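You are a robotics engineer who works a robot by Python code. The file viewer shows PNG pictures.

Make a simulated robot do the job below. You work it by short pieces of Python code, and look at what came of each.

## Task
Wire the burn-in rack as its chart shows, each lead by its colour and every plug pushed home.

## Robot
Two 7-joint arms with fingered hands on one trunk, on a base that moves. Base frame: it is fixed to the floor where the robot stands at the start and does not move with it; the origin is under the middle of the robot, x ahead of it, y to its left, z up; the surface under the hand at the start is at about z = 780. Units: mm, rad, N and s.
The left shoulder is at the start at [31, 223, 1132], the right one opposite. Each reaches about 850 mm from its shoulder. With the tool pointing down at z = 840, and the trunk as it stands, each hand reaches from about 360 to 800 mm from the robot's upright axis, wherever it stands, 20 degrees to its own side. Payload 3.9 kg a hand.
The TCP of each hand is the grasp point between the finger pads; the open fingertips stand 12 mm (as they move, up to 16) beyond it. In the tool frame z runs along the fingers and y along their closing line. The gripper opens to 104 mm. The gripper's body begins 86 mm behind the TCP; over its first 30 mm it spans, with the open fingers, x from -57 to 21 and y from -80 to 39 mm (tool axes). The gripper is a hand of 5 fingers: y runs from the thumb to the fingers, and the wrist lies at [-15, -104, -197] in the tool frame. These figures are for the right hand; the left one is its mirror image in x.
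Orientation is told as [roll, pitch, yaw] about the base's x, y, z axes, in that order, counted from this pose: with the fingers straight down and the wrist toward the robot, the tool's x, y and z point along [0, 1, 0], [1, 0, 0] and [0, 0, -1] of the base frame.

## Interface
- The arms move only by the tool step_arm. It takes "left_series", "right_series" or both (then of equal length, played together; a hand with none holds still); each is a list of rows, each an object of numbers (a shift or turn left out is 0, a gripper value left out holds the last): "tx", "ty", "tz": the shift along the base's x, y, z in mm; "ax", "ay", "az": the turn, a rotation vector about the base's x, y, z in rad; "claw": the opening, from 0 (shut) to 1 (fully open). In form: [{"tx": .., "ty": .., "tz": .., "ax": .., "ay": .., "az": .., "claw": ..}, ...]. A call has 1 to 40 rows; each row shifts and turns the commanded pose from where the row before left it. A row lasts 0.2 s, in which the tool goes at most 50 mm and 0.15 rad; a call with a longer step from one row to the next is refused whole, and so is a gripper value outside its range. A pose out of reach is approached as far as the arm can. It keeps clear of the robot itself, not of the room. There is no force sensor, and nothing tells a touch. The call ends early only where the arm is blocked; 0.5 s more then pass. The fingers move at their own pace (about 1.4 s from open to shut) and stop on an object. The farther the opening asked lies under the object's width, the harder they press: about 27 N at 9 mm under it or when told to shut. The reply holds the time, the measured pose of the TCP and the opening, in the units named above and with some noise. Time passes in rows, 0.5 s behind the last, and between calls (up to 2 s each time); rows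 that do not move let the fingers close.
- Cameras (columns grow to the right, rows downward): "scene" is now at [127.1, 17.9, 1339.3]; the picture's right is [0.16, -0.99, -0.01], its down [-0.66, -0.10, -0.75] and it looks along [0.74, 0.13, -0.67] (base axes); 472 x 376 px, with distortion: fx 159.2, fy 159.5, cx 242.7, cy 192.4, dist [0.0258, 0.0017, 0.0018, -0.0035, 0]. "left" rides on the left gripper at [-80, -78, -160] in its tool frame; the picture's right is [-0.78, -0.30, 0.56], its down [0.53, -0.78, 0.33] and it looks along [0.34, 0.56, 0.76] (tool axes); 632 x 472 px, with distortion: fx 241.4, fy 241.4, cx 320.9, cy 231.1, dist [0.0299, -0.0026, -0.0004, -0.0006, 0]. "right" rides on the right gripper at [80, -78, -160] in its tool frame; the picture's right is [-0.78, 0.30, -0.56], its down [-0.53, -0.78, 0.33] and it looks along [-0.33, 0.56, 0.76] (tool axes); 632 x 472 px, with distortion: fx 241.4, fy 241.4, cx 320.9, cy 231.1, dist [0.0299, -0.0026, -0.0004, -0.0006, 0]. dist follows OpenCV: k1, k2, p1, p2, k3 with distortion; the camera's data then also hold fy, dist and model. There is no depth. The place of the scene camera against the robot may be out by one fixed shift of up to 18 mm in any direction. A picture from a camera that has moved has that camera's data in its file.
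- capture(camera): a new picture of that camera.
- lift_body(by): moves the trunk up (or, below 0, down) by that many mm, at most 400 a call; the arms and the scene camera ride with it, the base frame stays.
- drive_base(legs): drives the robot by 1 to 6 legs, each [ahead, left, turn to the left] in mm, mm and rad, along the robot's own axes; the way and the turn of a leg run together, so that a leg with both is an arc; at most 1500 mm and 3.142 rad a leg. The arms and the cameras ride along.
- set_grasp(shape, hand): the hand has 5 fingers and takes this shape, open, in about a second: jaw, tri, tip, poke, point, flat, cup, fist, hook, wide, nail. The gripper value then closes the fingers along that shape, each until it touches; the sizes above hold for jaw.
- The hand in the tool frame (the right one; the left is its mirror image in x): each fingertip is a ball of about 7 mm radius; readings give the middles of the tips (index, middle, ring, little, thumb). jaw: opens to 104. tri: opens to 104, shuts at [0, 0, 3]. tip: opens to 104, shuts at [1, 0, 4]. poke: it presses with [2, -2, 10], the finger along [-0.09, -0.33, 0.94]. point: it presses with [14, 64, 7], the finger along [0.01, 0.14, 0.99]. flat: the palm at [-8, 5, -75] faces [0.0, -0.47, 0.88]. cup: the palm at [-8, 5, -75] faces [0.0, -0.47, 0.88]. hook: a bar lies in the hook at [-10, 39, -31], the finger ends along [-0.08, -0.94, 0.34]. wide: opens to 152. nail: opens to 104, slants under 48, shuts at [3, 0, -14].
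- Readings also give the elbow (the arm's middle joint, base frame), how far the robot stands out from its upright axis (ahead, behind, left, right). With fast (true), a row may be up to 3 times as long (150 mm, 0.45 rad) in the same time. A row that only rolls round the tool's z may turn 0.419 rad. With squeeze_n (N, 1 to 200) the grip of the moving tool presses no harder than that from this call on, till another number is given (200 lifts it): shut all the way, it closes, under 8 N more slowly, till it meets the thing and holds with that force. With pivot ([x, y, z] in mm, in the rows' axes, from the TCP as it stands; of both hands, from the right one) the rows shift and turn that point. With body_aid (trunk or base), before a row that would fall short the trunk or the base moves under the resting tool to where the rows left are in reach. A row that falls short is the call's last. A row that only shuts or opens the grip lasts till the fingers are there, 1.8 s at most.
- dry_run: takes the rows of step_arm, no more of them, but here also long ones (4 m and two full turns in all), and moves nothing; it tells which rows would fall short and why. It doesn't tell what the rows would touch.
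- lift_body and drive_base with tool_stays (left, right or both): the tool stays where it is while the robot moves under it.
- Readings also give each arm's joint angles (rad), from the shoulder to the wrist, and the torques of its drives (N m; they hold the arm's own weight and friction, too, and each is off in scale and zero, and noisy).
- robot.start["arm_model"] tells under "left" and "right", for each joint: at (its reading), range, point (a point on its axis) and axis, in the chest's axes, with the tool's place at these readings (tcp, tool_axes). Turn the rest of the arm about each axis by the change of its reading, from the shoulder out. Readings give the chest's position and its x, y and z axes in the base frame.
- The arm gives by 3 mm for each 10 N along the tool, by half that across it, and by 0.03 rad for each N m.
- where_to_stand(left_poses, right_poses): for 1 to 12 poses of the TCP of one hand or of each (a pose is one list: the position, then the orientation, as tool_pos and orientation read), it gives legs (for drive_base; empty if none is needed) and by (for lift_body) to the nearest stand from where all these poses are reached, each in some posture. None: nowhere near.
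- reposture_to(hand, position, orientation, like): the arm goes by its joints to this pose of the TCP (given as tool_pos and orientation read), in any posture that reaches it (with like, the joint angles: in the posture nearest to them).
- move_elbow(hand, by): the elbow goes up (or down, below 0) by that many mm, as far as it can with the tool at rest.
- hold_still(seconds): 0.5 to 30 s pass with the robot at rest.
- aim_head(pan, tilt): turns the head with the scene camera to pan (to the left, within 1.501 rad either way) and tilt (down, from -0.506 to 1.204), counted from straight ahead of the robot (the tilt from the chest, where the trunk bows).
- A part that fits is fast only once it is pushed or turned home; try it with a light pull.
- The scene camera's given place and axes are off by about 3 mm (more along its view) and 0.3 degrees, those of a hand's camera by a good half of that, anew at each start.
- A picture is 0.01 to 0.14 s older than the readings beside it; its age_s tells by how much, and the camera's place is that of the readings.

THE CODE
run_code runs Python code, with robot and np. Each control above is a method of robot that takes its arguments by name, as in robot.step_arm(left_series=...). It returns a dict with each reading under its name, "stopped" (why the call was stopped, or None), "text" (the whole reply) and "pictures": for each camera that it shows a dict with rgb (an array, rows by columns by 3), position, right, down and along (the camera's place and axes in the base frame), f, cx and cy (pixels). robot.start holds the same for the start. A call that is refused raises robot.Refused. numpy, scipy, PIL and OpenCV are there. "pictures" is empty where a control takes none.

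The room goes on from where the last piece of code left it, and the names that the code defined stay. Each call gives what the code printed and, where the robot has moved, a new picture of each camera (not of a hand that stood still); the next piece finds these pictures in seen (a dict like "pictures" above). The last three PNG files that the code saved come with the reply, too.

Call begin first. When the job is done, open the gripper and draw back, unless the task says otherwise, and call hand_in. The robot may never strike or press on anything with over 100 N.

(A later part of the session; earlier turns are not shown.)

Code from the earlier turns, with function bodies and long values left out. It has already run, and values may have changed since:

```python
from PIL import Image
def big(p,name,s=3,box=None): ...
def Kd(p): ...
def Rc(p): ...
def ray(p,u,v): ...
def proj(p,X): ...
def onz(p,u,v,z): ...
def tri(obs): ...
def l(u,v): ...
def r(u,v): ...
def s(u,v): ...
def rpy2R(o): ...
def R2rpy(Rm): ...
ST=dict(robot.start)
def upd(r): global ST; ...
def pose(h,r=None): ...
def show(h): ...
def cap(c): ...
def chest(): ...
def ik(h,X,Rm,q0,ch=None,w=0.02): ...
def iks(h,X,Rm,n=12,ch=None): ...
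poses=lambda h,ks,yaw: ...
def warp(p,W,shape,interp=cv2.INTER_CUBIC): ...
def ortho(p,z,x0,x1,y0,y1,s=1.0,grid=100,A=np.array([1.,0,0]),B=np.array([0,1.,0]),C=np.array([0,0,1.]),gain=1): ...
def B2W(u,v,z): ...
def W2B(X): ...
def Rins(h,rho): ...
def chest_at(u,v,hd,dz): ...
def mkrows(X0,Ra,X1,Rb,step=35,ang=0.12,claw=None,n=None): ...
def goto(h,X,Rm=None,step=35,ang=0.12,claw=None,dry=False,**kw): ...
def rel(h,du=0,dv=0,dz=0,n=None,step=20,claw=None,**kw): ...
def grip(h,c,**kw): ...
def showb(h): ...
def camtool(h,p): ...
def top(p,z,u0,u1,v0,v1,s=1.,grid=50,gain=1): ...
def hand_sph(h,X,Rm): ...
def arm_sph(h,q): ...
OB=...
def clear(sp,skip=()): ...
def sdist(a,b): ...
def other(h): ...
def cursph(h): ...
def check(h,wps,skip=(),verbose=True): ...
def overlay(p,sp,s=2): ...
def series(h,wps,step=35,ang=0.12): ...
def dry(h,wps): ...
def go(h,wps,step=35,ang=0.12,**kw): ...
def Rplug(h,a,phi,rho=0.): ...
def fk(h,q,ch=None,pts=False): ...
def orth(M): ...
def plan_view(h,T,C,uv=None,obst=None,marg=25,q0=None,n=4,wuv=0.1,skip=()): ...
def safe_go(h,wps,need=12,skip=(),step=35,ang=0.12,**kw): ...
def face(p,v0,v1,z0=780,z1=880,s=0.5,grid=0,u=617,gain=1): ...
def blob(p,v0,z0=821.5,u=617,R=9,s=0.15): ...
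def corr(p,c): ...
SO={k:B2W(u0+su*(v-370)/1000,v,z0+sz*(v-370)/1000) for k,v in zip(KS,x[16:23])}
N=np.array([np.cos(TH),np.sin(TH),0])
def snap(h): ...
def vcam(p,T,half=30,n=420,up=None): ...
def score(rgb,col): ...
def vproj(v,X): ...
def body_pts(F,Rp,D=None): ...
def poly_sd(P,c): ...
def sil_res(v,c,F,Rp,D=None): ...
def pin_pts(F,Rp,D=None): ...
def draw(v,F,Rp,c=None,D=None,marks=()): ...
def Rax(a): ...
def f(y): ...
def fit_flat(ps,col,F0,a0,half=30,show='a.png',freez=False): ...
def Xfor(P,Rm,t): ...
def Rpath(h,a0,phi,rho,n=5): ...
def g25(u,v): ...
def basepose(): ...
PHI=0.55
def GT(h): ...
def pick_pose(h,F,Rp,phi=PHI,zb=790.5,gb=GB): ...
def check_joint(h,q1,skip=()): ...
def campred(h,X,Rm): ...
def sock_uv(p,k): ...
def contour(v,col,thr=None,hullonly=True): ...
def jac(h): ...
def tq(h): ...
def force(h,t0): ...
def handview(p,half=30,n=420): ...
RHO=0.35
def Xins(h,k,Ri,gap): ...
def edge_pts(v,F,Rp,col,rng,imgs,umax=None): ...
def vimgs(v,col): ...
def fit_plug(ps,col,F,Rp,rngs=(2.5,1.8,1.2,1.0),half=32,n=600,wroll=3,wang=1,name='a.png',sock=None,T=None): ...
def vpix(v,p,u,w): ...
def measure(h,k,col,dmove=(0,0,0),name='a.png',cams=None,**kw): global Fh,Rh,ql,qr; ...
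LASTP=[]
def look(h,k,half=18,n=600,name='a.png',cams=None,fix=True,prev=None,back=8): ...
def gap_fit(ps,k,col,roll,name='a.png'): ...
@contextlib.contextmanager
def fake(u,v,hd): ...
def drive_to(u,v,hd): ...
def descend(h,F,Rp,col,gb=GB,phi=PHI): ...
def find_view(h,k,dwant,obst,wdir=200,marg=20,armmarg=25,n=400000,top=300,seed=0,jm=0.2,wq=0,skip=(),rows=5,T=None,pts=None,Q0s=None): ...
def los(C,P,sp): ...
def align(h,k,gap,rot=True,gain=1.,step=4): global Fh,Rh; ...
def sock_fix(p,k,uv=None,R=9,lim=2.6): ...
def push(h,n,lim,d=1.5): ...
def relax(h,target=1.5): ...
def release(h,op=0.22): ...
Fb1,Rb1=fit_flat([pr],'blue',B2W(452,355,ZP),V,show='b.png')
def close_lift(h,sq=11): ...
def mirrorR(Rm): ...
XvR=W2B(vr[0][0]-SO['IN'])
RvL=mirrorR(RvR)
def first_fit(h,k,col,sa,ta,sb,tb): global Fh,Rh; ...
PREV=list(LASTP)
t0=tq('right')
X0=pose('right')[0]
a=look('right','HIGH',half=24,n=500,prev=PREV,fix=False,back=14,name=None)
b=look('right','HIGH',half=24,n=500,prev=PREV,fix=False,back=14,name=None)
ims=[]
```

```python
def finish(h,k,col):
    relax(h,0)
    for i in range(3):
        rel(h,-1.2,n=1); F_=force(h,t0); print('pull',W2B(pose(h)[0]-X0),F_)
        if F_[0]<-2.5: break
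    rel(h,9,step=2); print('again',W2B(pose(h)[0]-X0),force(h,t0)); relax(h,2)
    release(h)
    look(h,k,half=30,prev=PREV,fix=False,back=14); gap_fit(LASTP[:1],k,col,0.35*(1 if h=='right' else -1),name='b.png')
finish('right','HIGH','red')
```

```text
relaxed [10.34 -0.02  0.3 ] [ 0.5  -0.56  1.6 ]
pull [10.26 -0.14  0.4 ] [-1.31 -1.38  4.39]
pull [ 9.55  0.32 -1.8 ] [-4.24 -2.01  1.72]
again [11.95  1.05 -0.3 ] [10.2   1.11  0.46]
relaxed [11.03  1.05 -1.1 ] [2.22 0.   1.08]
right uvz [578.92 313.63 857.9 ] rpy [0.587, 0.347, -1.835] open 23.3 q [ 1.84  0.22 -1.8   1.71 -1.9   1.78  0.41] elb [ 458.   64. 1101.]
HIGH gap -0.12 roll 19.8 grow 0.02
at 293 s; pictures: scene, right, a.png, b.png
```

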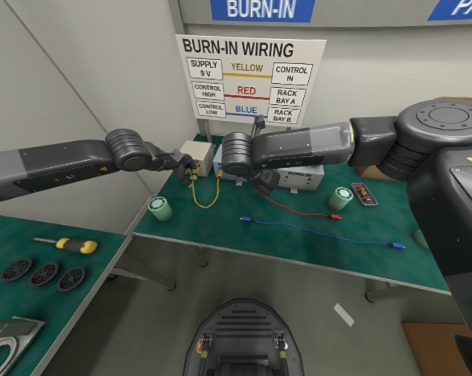

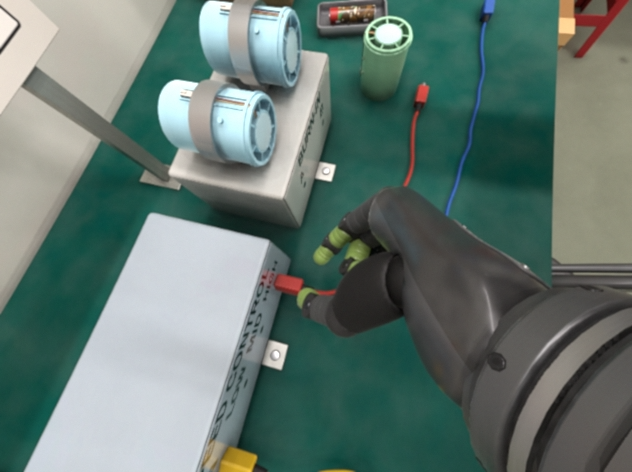

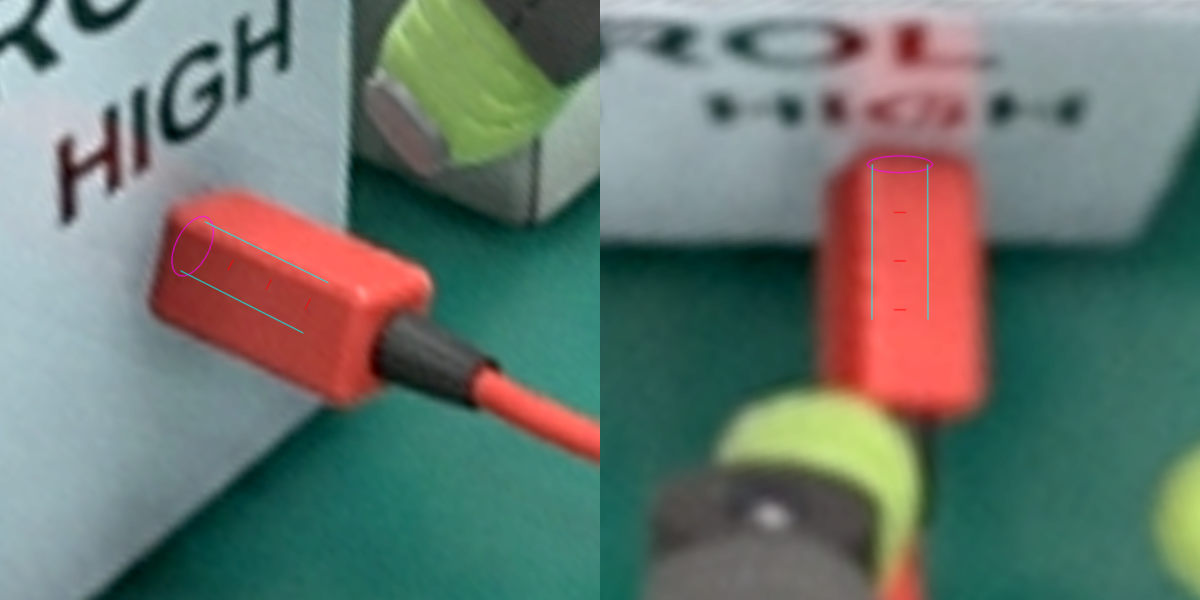

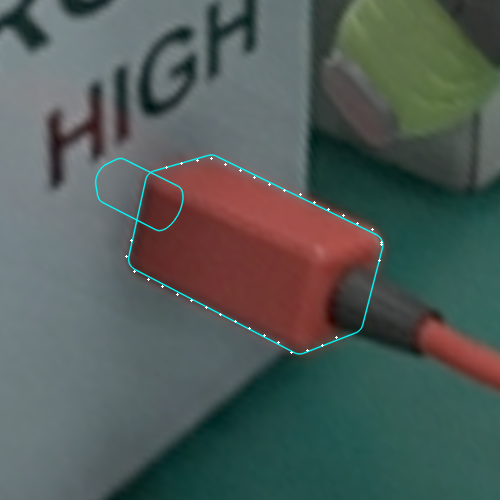

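```python
OB['rplug1']=([560,317,805],[622,335,830])
X,Rm=pose('left'); safe_go('left',[(X+B2W(0,0,50),Rm),(B2W(545,690,900),Rm)],need=5); showb('left')
grip('right',0.2,squeeze_n=11)
X,Rm=pose('right'); Xp,Rp_=pick_pose('right',Fb1,Rb1)
if safe_go('right',[(X+B2W(-50,0,20),Rm),(Xp+[0,0,60],Rp_),(Xp+[0,0,16],Rp_)],need=8):
    showb('right'); pr=snap('right'); Fb1,Rb1=fit_flat([pr],'blue',Fb1,Rb1[:,0])
```

```text
left path clear {'supply': 41, 'yplug1': 33, 'yloop': 36, 'arm': 55} jm 0.16 err 0.0 q [ 1.6   1.16 -1.34  1.65 -1.62  1.04 -2.84]
left uvz [545.6  689.47 902.  ] rpy [-0.168, 0.009, -0.283] open 23.8 q [ 1.83  1.16 -1.63  1.64 -1.54  0.96 -2.84] elb [ 150.  816. 1081.]
right path clear {'table': 17, 'control': 56, 'rplug1': 27} jm 0.12 err 0.0 q [ 1.43  0.66 -1.68  2.35 -2.74  1.34 -0.93]
right uvz [451.46 332.54 809.  ] rpy [0.548, 0.004, -0.228] open 22.2 q [ 1.94  0.49 -2.21  2.35 -2.73  1.13 -0.46] elb [ 440.  -28. 1122.]
blue front [449.45 352.63 788.7 ] dir deg 90.1 med res 0.13
at 300 s; pictures: scene, right, left, a.png
```

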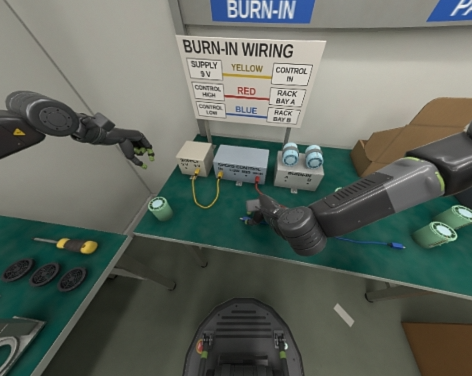

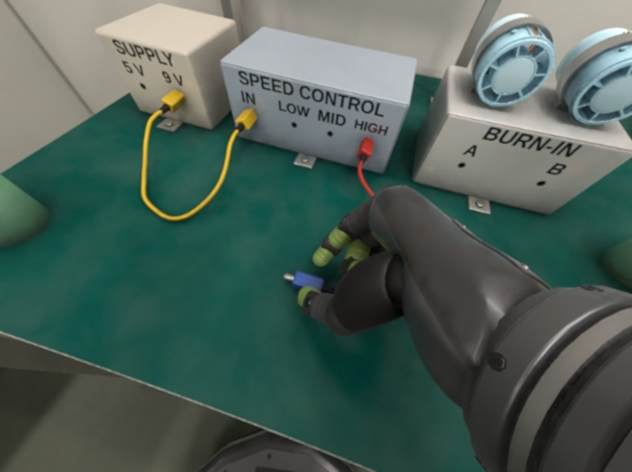

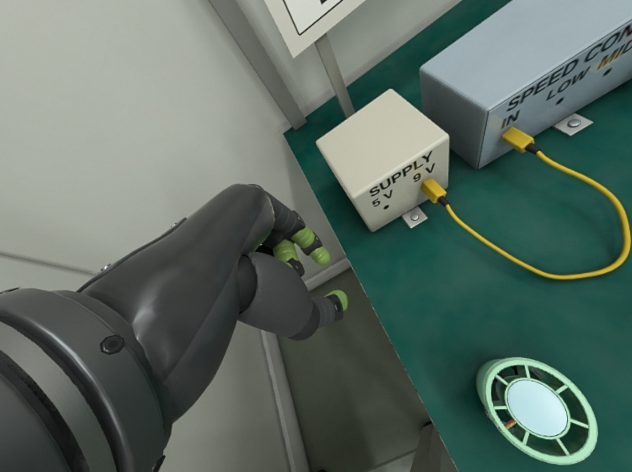

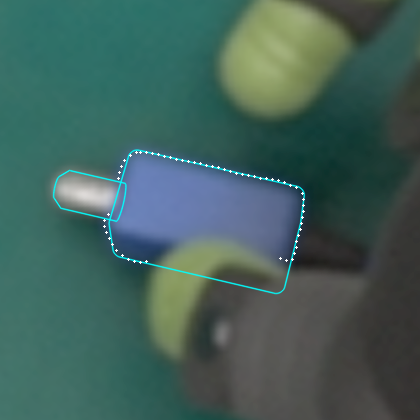

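```python
Fb1,Rb1=descend('right',Fb1,Rb1,'blue',gb=17.5)
```

```text
0 [0.14 0.86 1.96] [ 0.05 -1.17  0.36]
1 [ 0.35  0.81 -0.34] [-0.46 -1.86  0.79]
2 [ 1.16  0.37 -0.84] [-0.65 -2.8   1.38]
3 [ 1.18  0.27 -0.94] [-0.45 -2.4  -0.33]
4 [-0.54  0.2  -0.64] [ 0.31 -0.05 -3.29]
blue front [450.39 353.04 788.7 ] dir deg 90.0 med res 0.14
grip point in plug frame [-17.32   1.1    1.28]
at 306 s; pictures: scene, right, a.png
```

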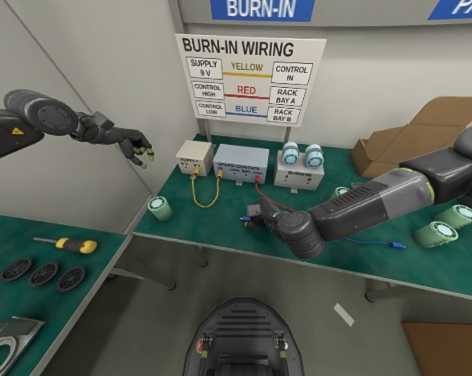

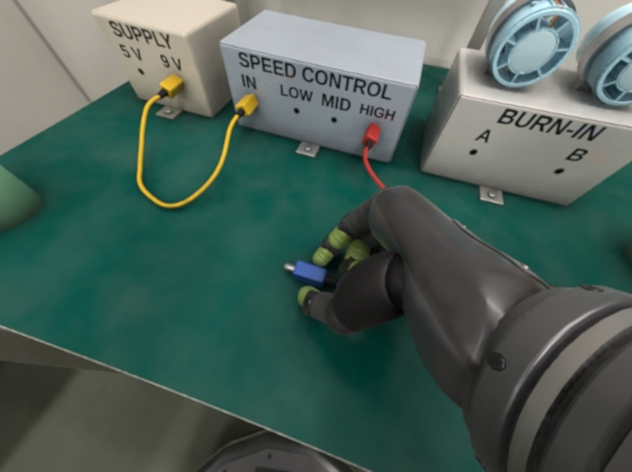

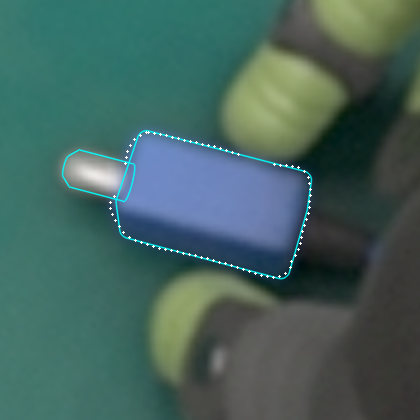

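```python
rel('right',du=1.2,n=1)
pg=close_lift('right',12)
if 4<ST['right_opening']<11.5:
    Ri=Rplug('right',N,PHI,RHO); Rs=Rpath('right',Rb1[:,0],PHI,RHO,4)
    wps=[(pose('right')[0]+[0,0,15],pose('right')[1]),(B2W(462,390,825),Rs[1]),(B2W(490,412,828),Rs[2]),(B2W(525,414,828),Ri),(Xins('right','LOW',Ri,30),Ri)]
    safe_go('right',wps,need=8,step=12,ang=0.07); showb('right')
pr=snap('right'); Image.fromarray(np.hstack([handview(p)['rgb'] for p in pg+[pr]])).save('b.png')
obst=np.vstack([arm_sph('right',ik('right',Xins('right','LOW',Ri,g),Ri,ST['right_joint angles'])[0]) for g in (0,-10)]+[cursph('right')])
Xv=SO['LOW']+B2W(XvR[0]+2,-XvR[1]+3,XvR[2]+2); print(W2B(Xv),proj(campred('left',Xv,RvL),[SO['LOW'],SO['LOW']-55*N]).round(),sdist(hand_sph('left',Xv,RvL),obst))
if safe_go('left',[(Xv+B2W(0,15,50),RvL),(Xv,RvL)],need=8):
    showb('left'); pr=snap('right'); pl=snap('left'); T=SO['LOW']-30*N
    va,vb=vcam(pl,T,45,700),vcam(pr,T,45,700,up=N); Image.fromarray(np.hstack([va['rgb'],vb['rgb']])).save('a.png')
```

```text
11.5 [1.5, 11.5, 3.8] [0.0, -12.4, 3.3]
[550.91 639.85 816.37] [[536.  53.]
 [611.  80.]] 51.40941275207766
left path clear {'table': 23, 'supply': 23, 'm1': 50, 'yplug1': 59, 'yloop': 50} jm 0.27 err 0.0 q [ 1.55  1.09 -1.52  1.71 -1.79  0.83 -2.65]
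left uvz [549.84 638.11 814.2 ] rpy [-0.17, 0.01, -0.291] open 23.8 q [ 1.73  1.09 -1.76  1.72 -1.74  0.75 -2.62] elb [ 176.  810. 1066.]
at 311 s; pictures: scene, right, left, b.png, a.png
```

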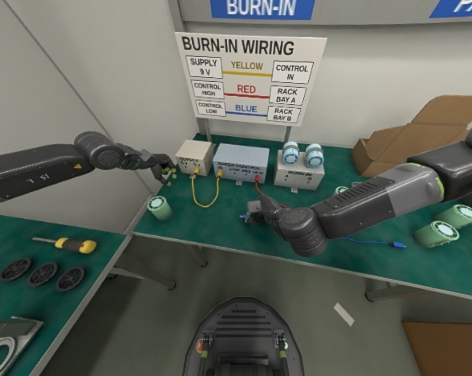

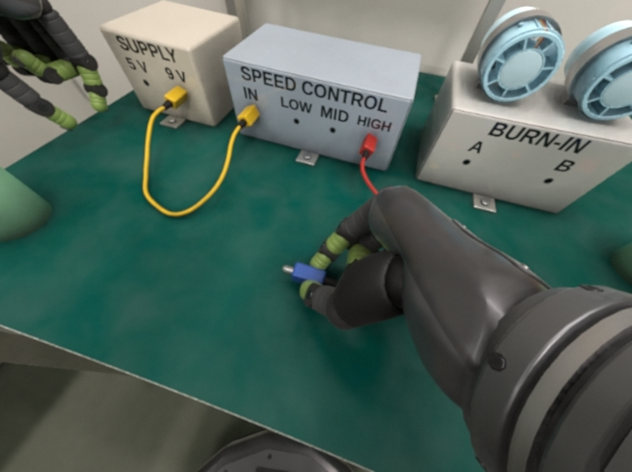

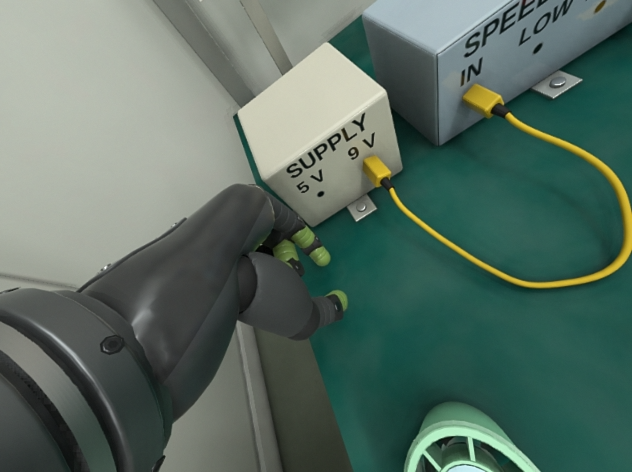

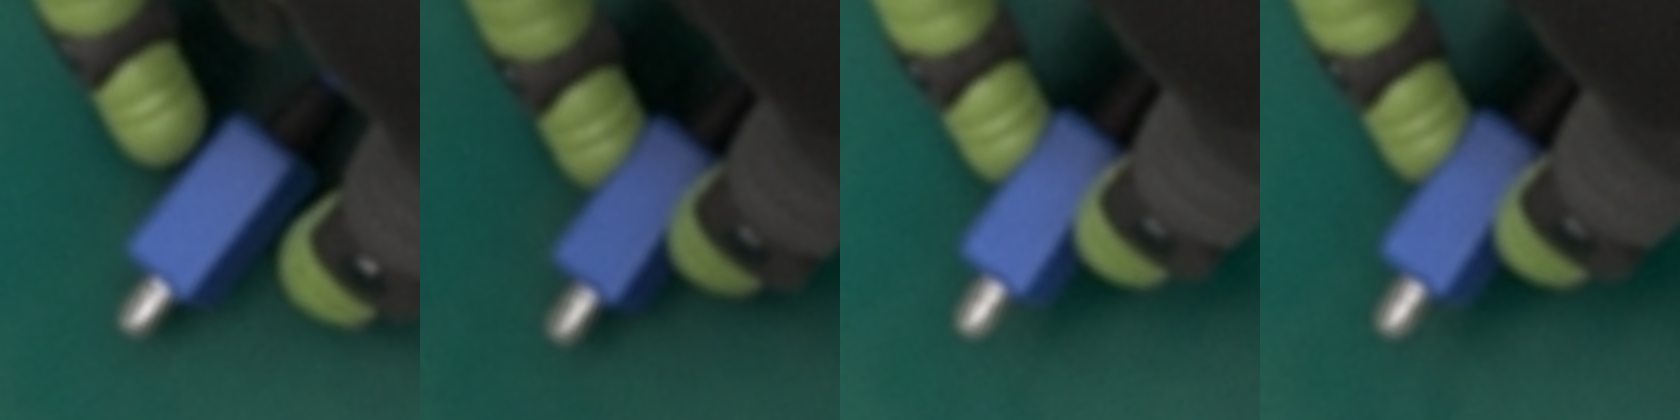

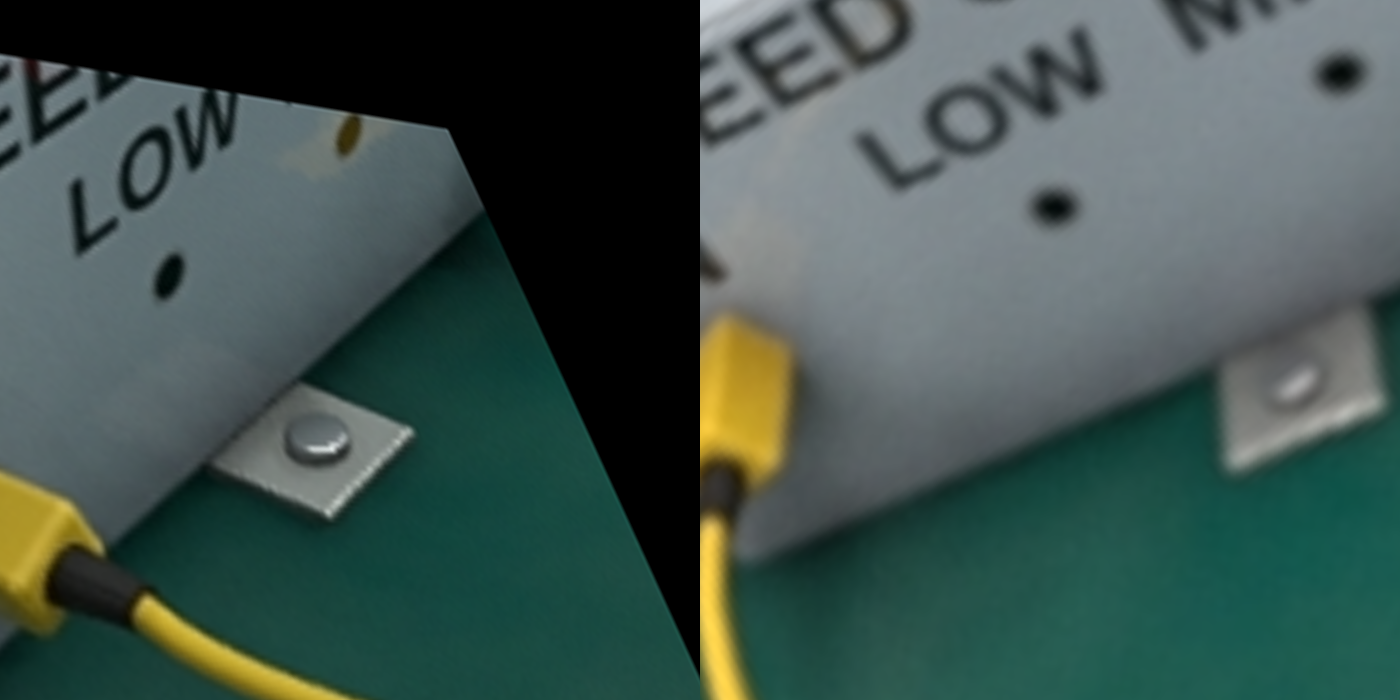

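```python
Ri=Rplug('right',N,PHI,RHO); Rs=Rpath('right',Rb1[:,0],PHI,RHO,4)
wps=[(pose('right')[0]+[0,0,15],pose('right')[1]),(B2W(462,390,825),Rs[1]),(B2W(490,412,828),Rs[2]),(B2W(525,414,828),Ri),(Xins('right','LOW',Ri,28),Ri)]
if safe_go('right',wps,need=8,step=12,ang=0.07):
    showb('right'); pr=snap('right'); pl=snap('left'); T=SO['LOW']-30*N
    va,vb=vcam(pl,T,45,700),vcam(pr,T,45,700,up=N); Image.fromarray(np.hstack([va['rgb'],vb['rgb']])).save('a.png')
```

```text
right path clear {'table': 26, 'control': 46, 'yloop': 22, 'yplug2': 29, 'rplug1': 27, 'arm': 49} jm 0.15 err 0.0 q [ 1.89 -0.11 -1.95  1.4  -1.75  1.6   0.38]
right uvz [562.55 412.61 822.7 ] rpy [0.55, 0.344, -1.783] open 8.4 q [ 1.67 -0.05 -1.69  1.42 -2.02  1.83  0.31] elb [ 445.  154. 1051.]
at 318 s; pictures: scene, right, a.png
```

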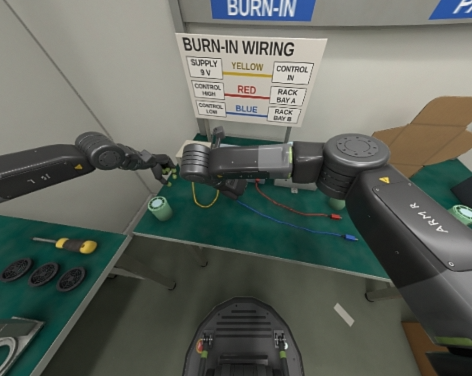

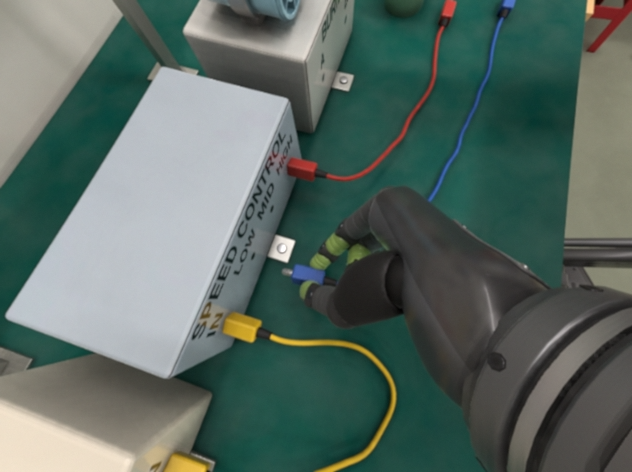

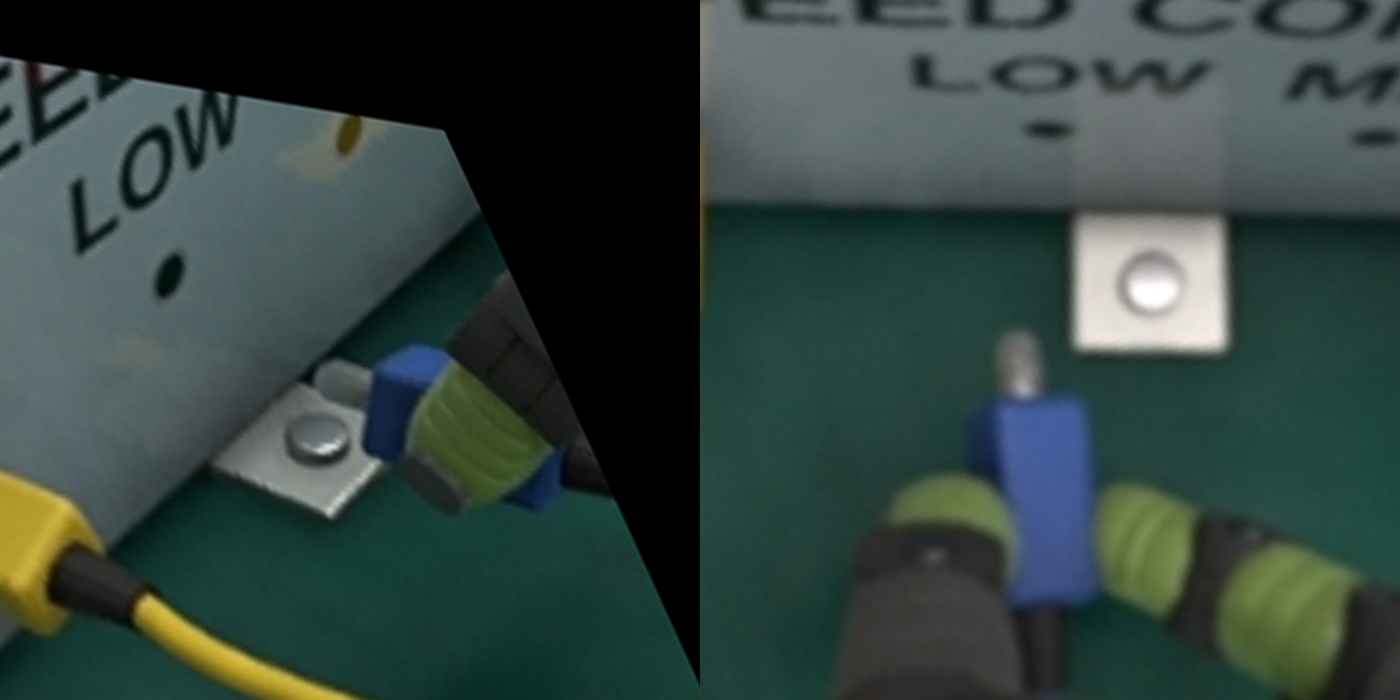

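```python
first_fit('right','LOW','blue',(169,276),(318,374),(349,130),(318,331))
```

```text
[-26.76   3.85  -2.8 ] [0.05 0.05]
tip-socket u,v,z [-27.11   4.14  -2.68] front [-36.58   3.3   -2.58] yaw,pitch,roll deg [ 5.1 -0.6 19.8] n [[30, 19], [52, 37]] fix [0.8, 0.3]
at 318 s; pictures: a.png
```

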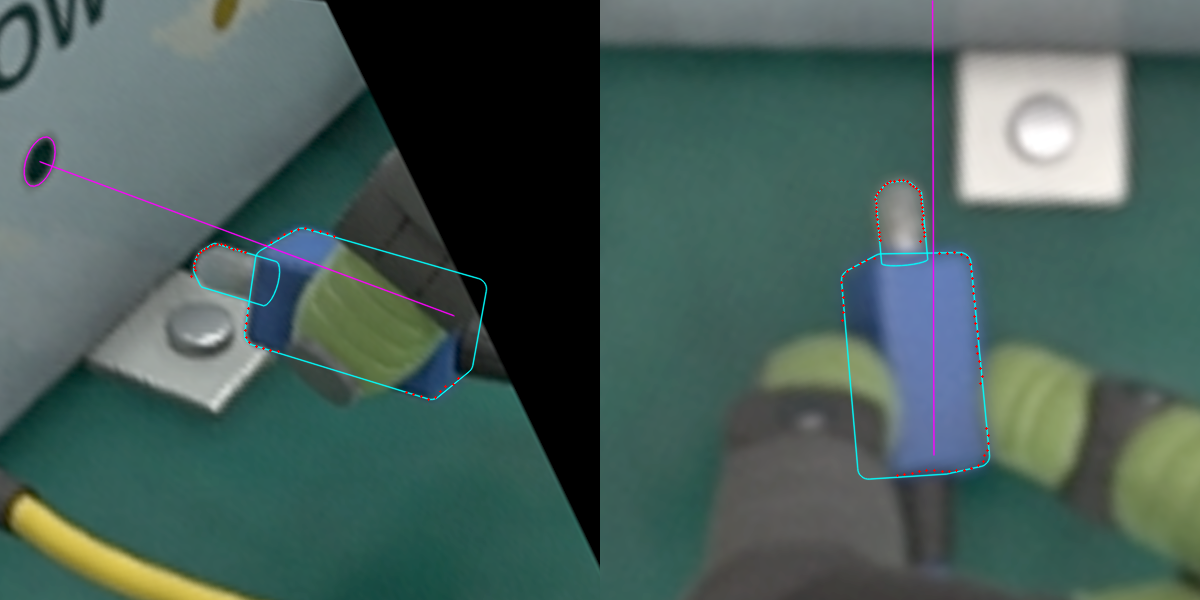

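```python
align('right','LOW',11)
e=measure('right','LOW','blue',wang=1,rngs=(1.5,1.0,0.9,0.8)); showb('right')
```

```text
moved [16.01 -1.84  2.39] turn [ 0.  -0.6 -5.1]
tip-socket u,v,z [-10.62  -0.56  -0.37] front [-20.12  -0.66  -0.3 ] yaw,pitch,roll deg [ 0.6 -0.5 18.6] n [[31, 20], [47, 23]] fix [0.8, 0.9]
right uvz [580.3 410.  827.3] rpy [0.558, 0.342, -1.865] open 8.4 q [ 1.67 -0.08 -1.69  1.32 -2.01  1.84  0.32] elb [ 444.  160. 1051.]
at 319 s; pictures: scene, right, a.png
```

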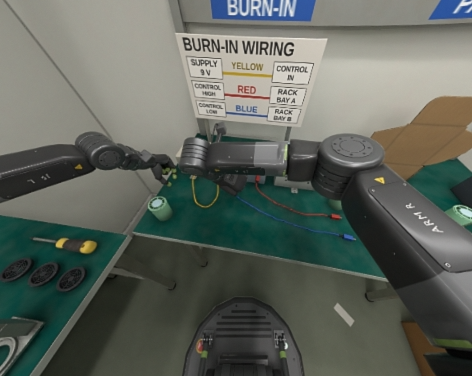

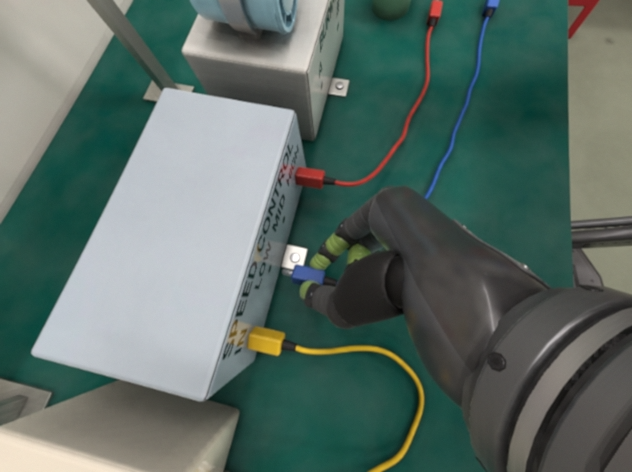

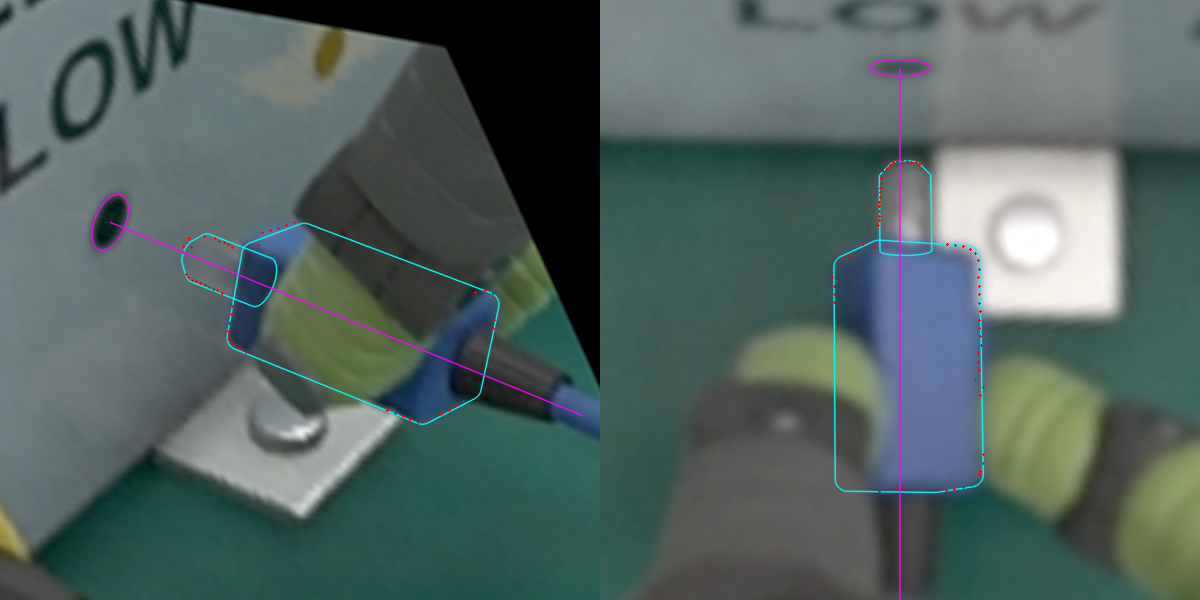

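```python
align('right','LOW',3,rot=False,step=3)
e=measure('right','LOW','blue',wang=2,rngs=(1.2,0.9,0.8))
look('right','LOW',name='b.png');
```

```text
moved [7.62 0.56 0.37] turn [0. 0. 0.]
tip-socket u,v,z [-3.4   0.59  1.96] front [-12.89   0.42   1.52] yaw,pitch,roll deg [ 1.   2.6 15.7] n [[27, 24], [42, 30]] fix [0.8, 1.1]
at 320 s; pictures: scene, right, a.png, b.png
```

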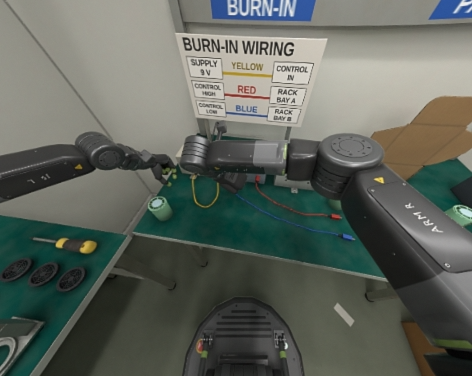

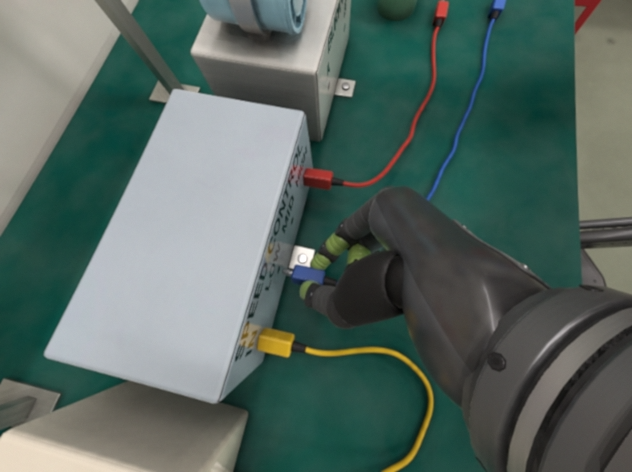

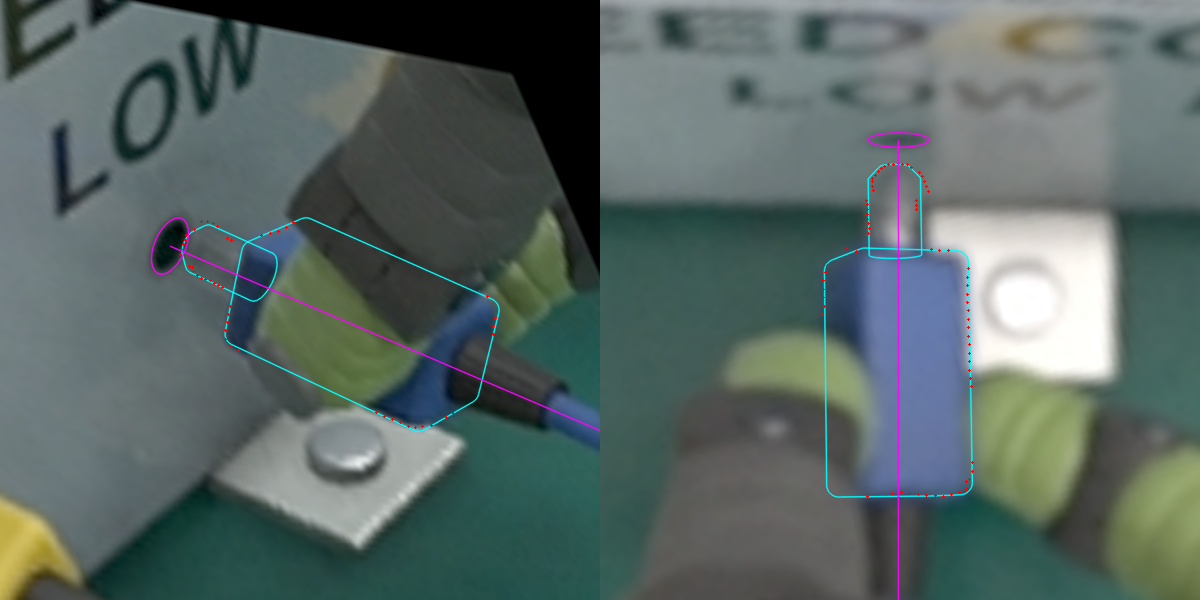

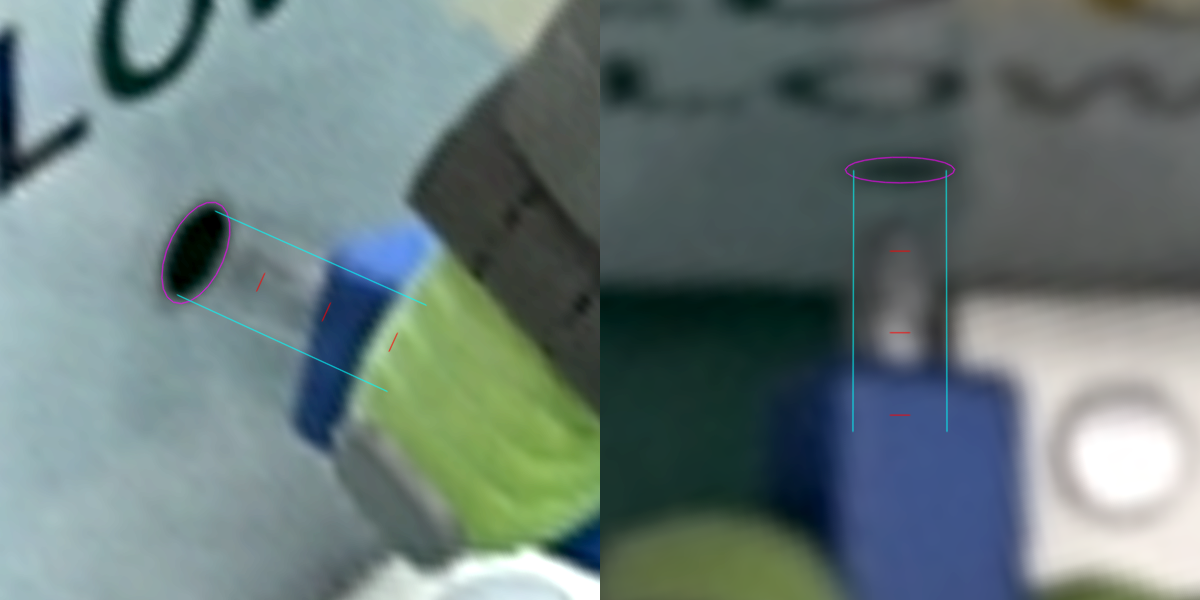

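```python
PREV=list(LASTP); t0=tq('right'); X0=pose('right')[0]
rel('right',1.2,-0.3,-0.8,n=1); push('right',4,6)
look('right','LOW',half=24,prev=PREV,fix=False,back=12);
```

```text
[ 4.04 -1.17  0.1 ] [-0.28  0.15  0.69] 10.8 [0.9, 11.1, 3.2] [1.7, -12.2, 2.9]
[ 3.97 -0.37 -1.6 ] [-0.12  0.05  0.49] 10.8 [0.9, 11.1, 3.2] [1.7, -12.2, 2.9]
[ 5.88 -1.18  0.3 ] [1.8  0.2  1.48] 10.6 [0.8, 10.3, 3.9] [-0.2, -13.3, 3.1]
[ 7.03 -0.83  0.7 ] [ 2.6  -0.9   1.26] 10.0 [1.5, 9.9, 4.2] [0.0, -12.4, 3.2]
at 324 s; pictures: scene, right, a.png
```

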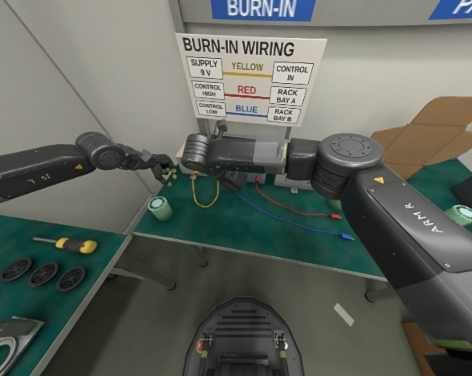

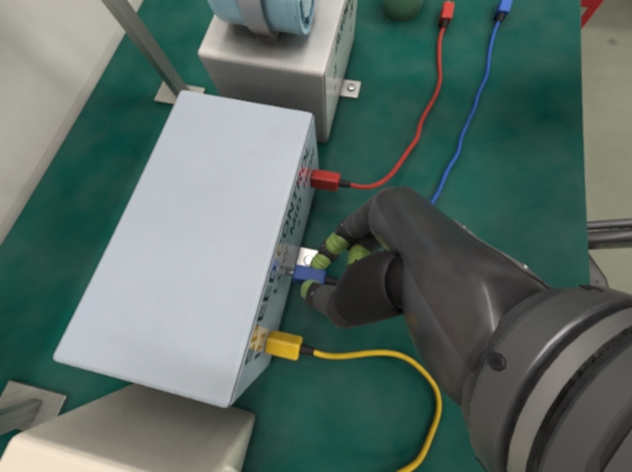

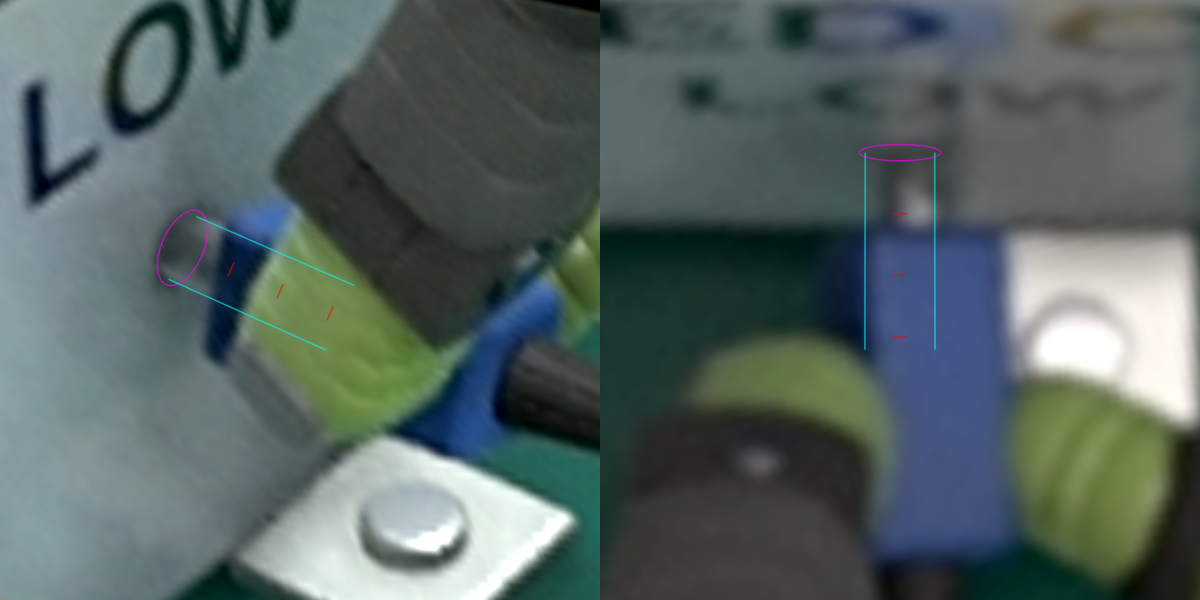

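```python
push('right',1,8)
upd(robot.step_arm(right_series=[{'claw':0.0},{},{}],squeeze_n=20)); print(force('right',t0),ST['right_opening'],ST['right_fingertips'][0],ST['right_fingertips'][4])
ims=[]
for j in range(3):
    done=push('right',4,16.5); ims.append(look('right','LOW',half=24,n=500,prev=PREV,fix=False,back=14,name=None))
    if done: break
Image.fromarray(np.vstack(ims)).save('a.png')
```

```text
[ 7.41 -2.08 -0.5 ] [4.36 0.85 0.55] 9.6 [1.5, 9.9, 4.2] [0.0, -12.4, 3.2]
[ 3.01 -0.29  1.05] 8.0 [1.5, 9.9, 4.2] [0.1, -11.3, 3.3]
[ 7.9  -1.06  0.9 ] [5.35 0.31 1.12] 8.1 [1.5, 9.9, 4.2] [0.1, -11.3, 3.3]
[ 8.75 -1.69  0.3 ] [7.49 0.03 1.07] 8.1 [1.5, 9.9, 4.2] [0.1, -11.3, 3.3]
[ 9.31 -1.88 -0.1 ] [ 8.02  0.46 -0.36] 8.3 [1.5, 9.9, 4.2] [-1.2, -10.2, 3.2]
[10.33 -0.94 -0.2 ] [9.76 0.75 1.07] 8.9 [1.5, 9.9, 4.2] [0.2, -11.2, 1.8]
[12.52 -0.67 -1.6 ] [ 6.71 -1.04  1.09] 9.0 [1.5, 9.9, 4.2] [0.2, -11.2, 1.8]
[12.94 -0.68 -1.3 ] [9.13 0.34 1.22] 9.0 [1.5, 9.9, 4.2] [0.2, -11.2, 1.8]
[15.46 -0.55 -0.9 ] [11.01  0.56  0.79] 9.0 [1.5, 9.9, 4.2] [0.2, -11.2, 1.8]
[15.72 -0.29 -0.9 ] [13.4  -0.65  1.45] 8.3 [1.5, 9.9, 4.2] [0.2, -11.2, 1.8]
[14.89  1.17  0.1 ] [15.5   0.9   1.37] 8.3 [1.5, 9.9, 4.2] [0.2, -11.2, 1.8]
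[17.04 -0.72 -0.2 ] [16.62  1.34  1.06] 8.3 [1.0, 11.0, 3.7] [-1.8, -9.9, 2.6]
at 331 s; pictures: scene, right, a.png
```

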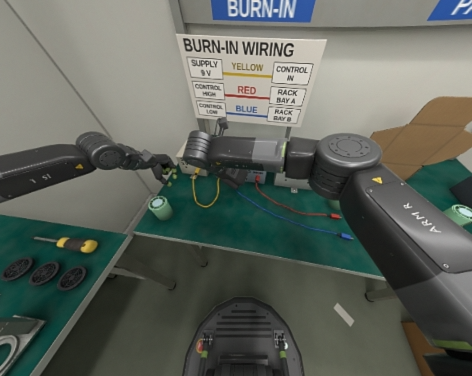

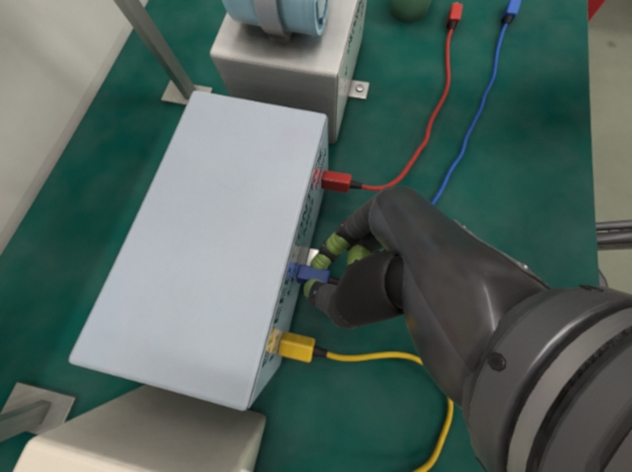

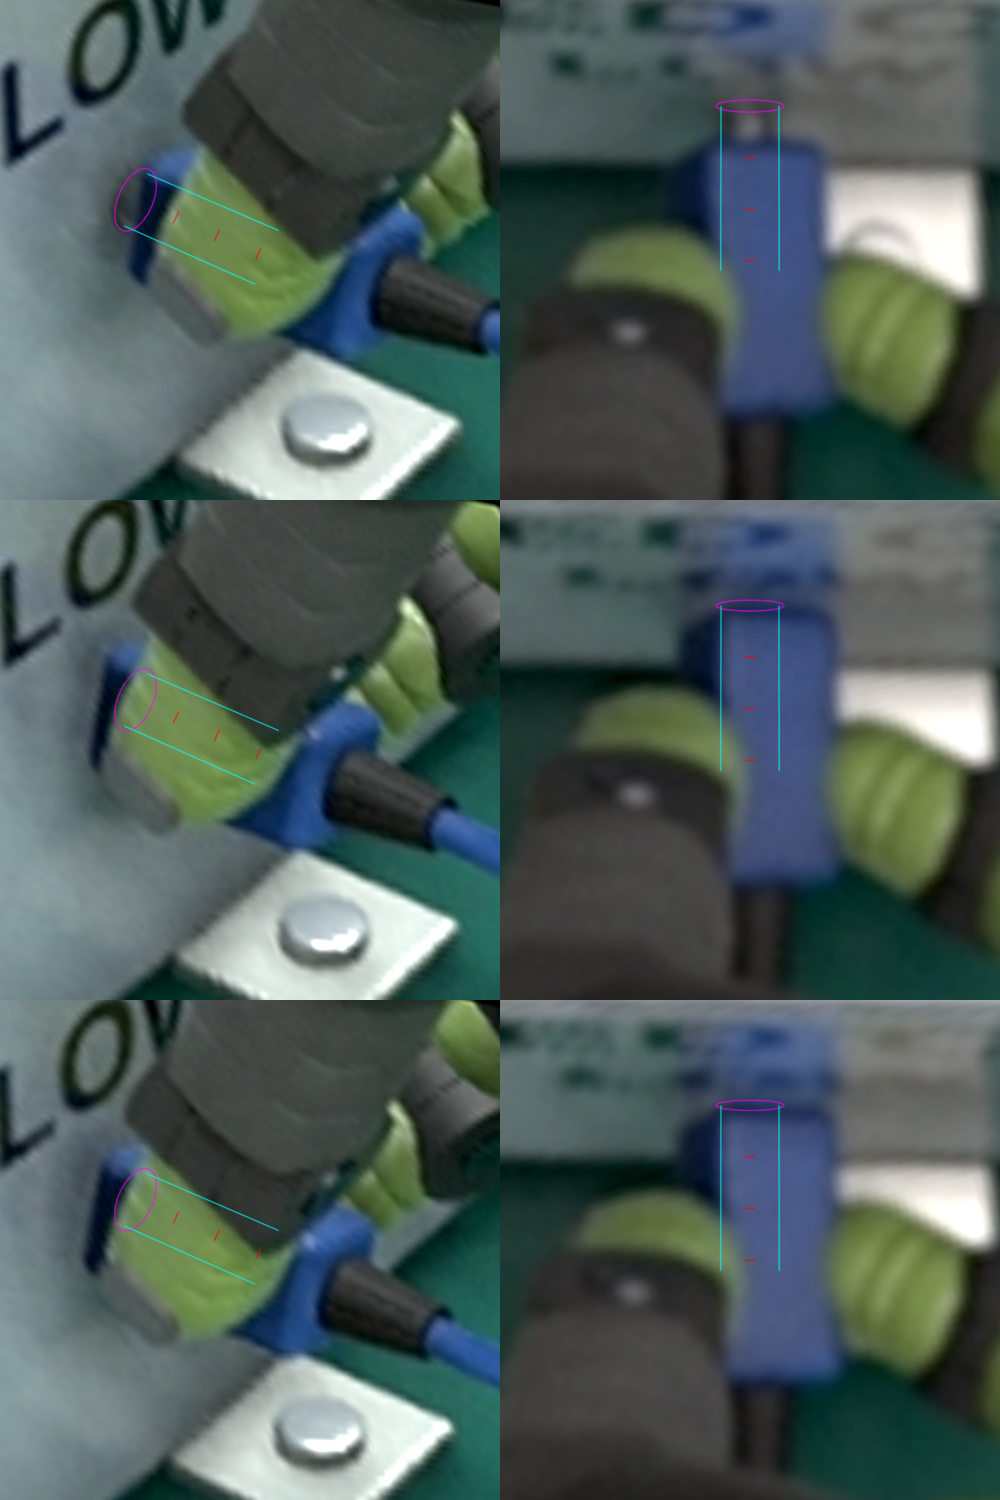

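```python
finish('right','LOW','blue')
```

```text
relaxed [14.81 -1.3  -0.6 ] [ 1.05 -1.71  1.08]
pull [15.7  -1.62  0.1 ] [-1.96 -2.56  1.22]
pull [15.52 -1.76  0.1 ] [-3.01 -2.59  1.04]
again [16.15 -0.4  -0.6 ] [10.27 -0.01 -0.73]
relaxed [15.95 -0.44  0.3 ] [ 1.9  -3.26  1.01]
right uvz [580.1  401.46 856.4 ] rpy [0.558, 0.344, -1.868] open 23.0 q [ 1.73 -0.04 -1.66  1.36 -1.97  1.88  0.31] elb [ 444.  151. 1066.]
LOW gap -0.06 roll 17.8 grow 0.03
at 340 s; pictures: scene, right, a.png, b.png
```

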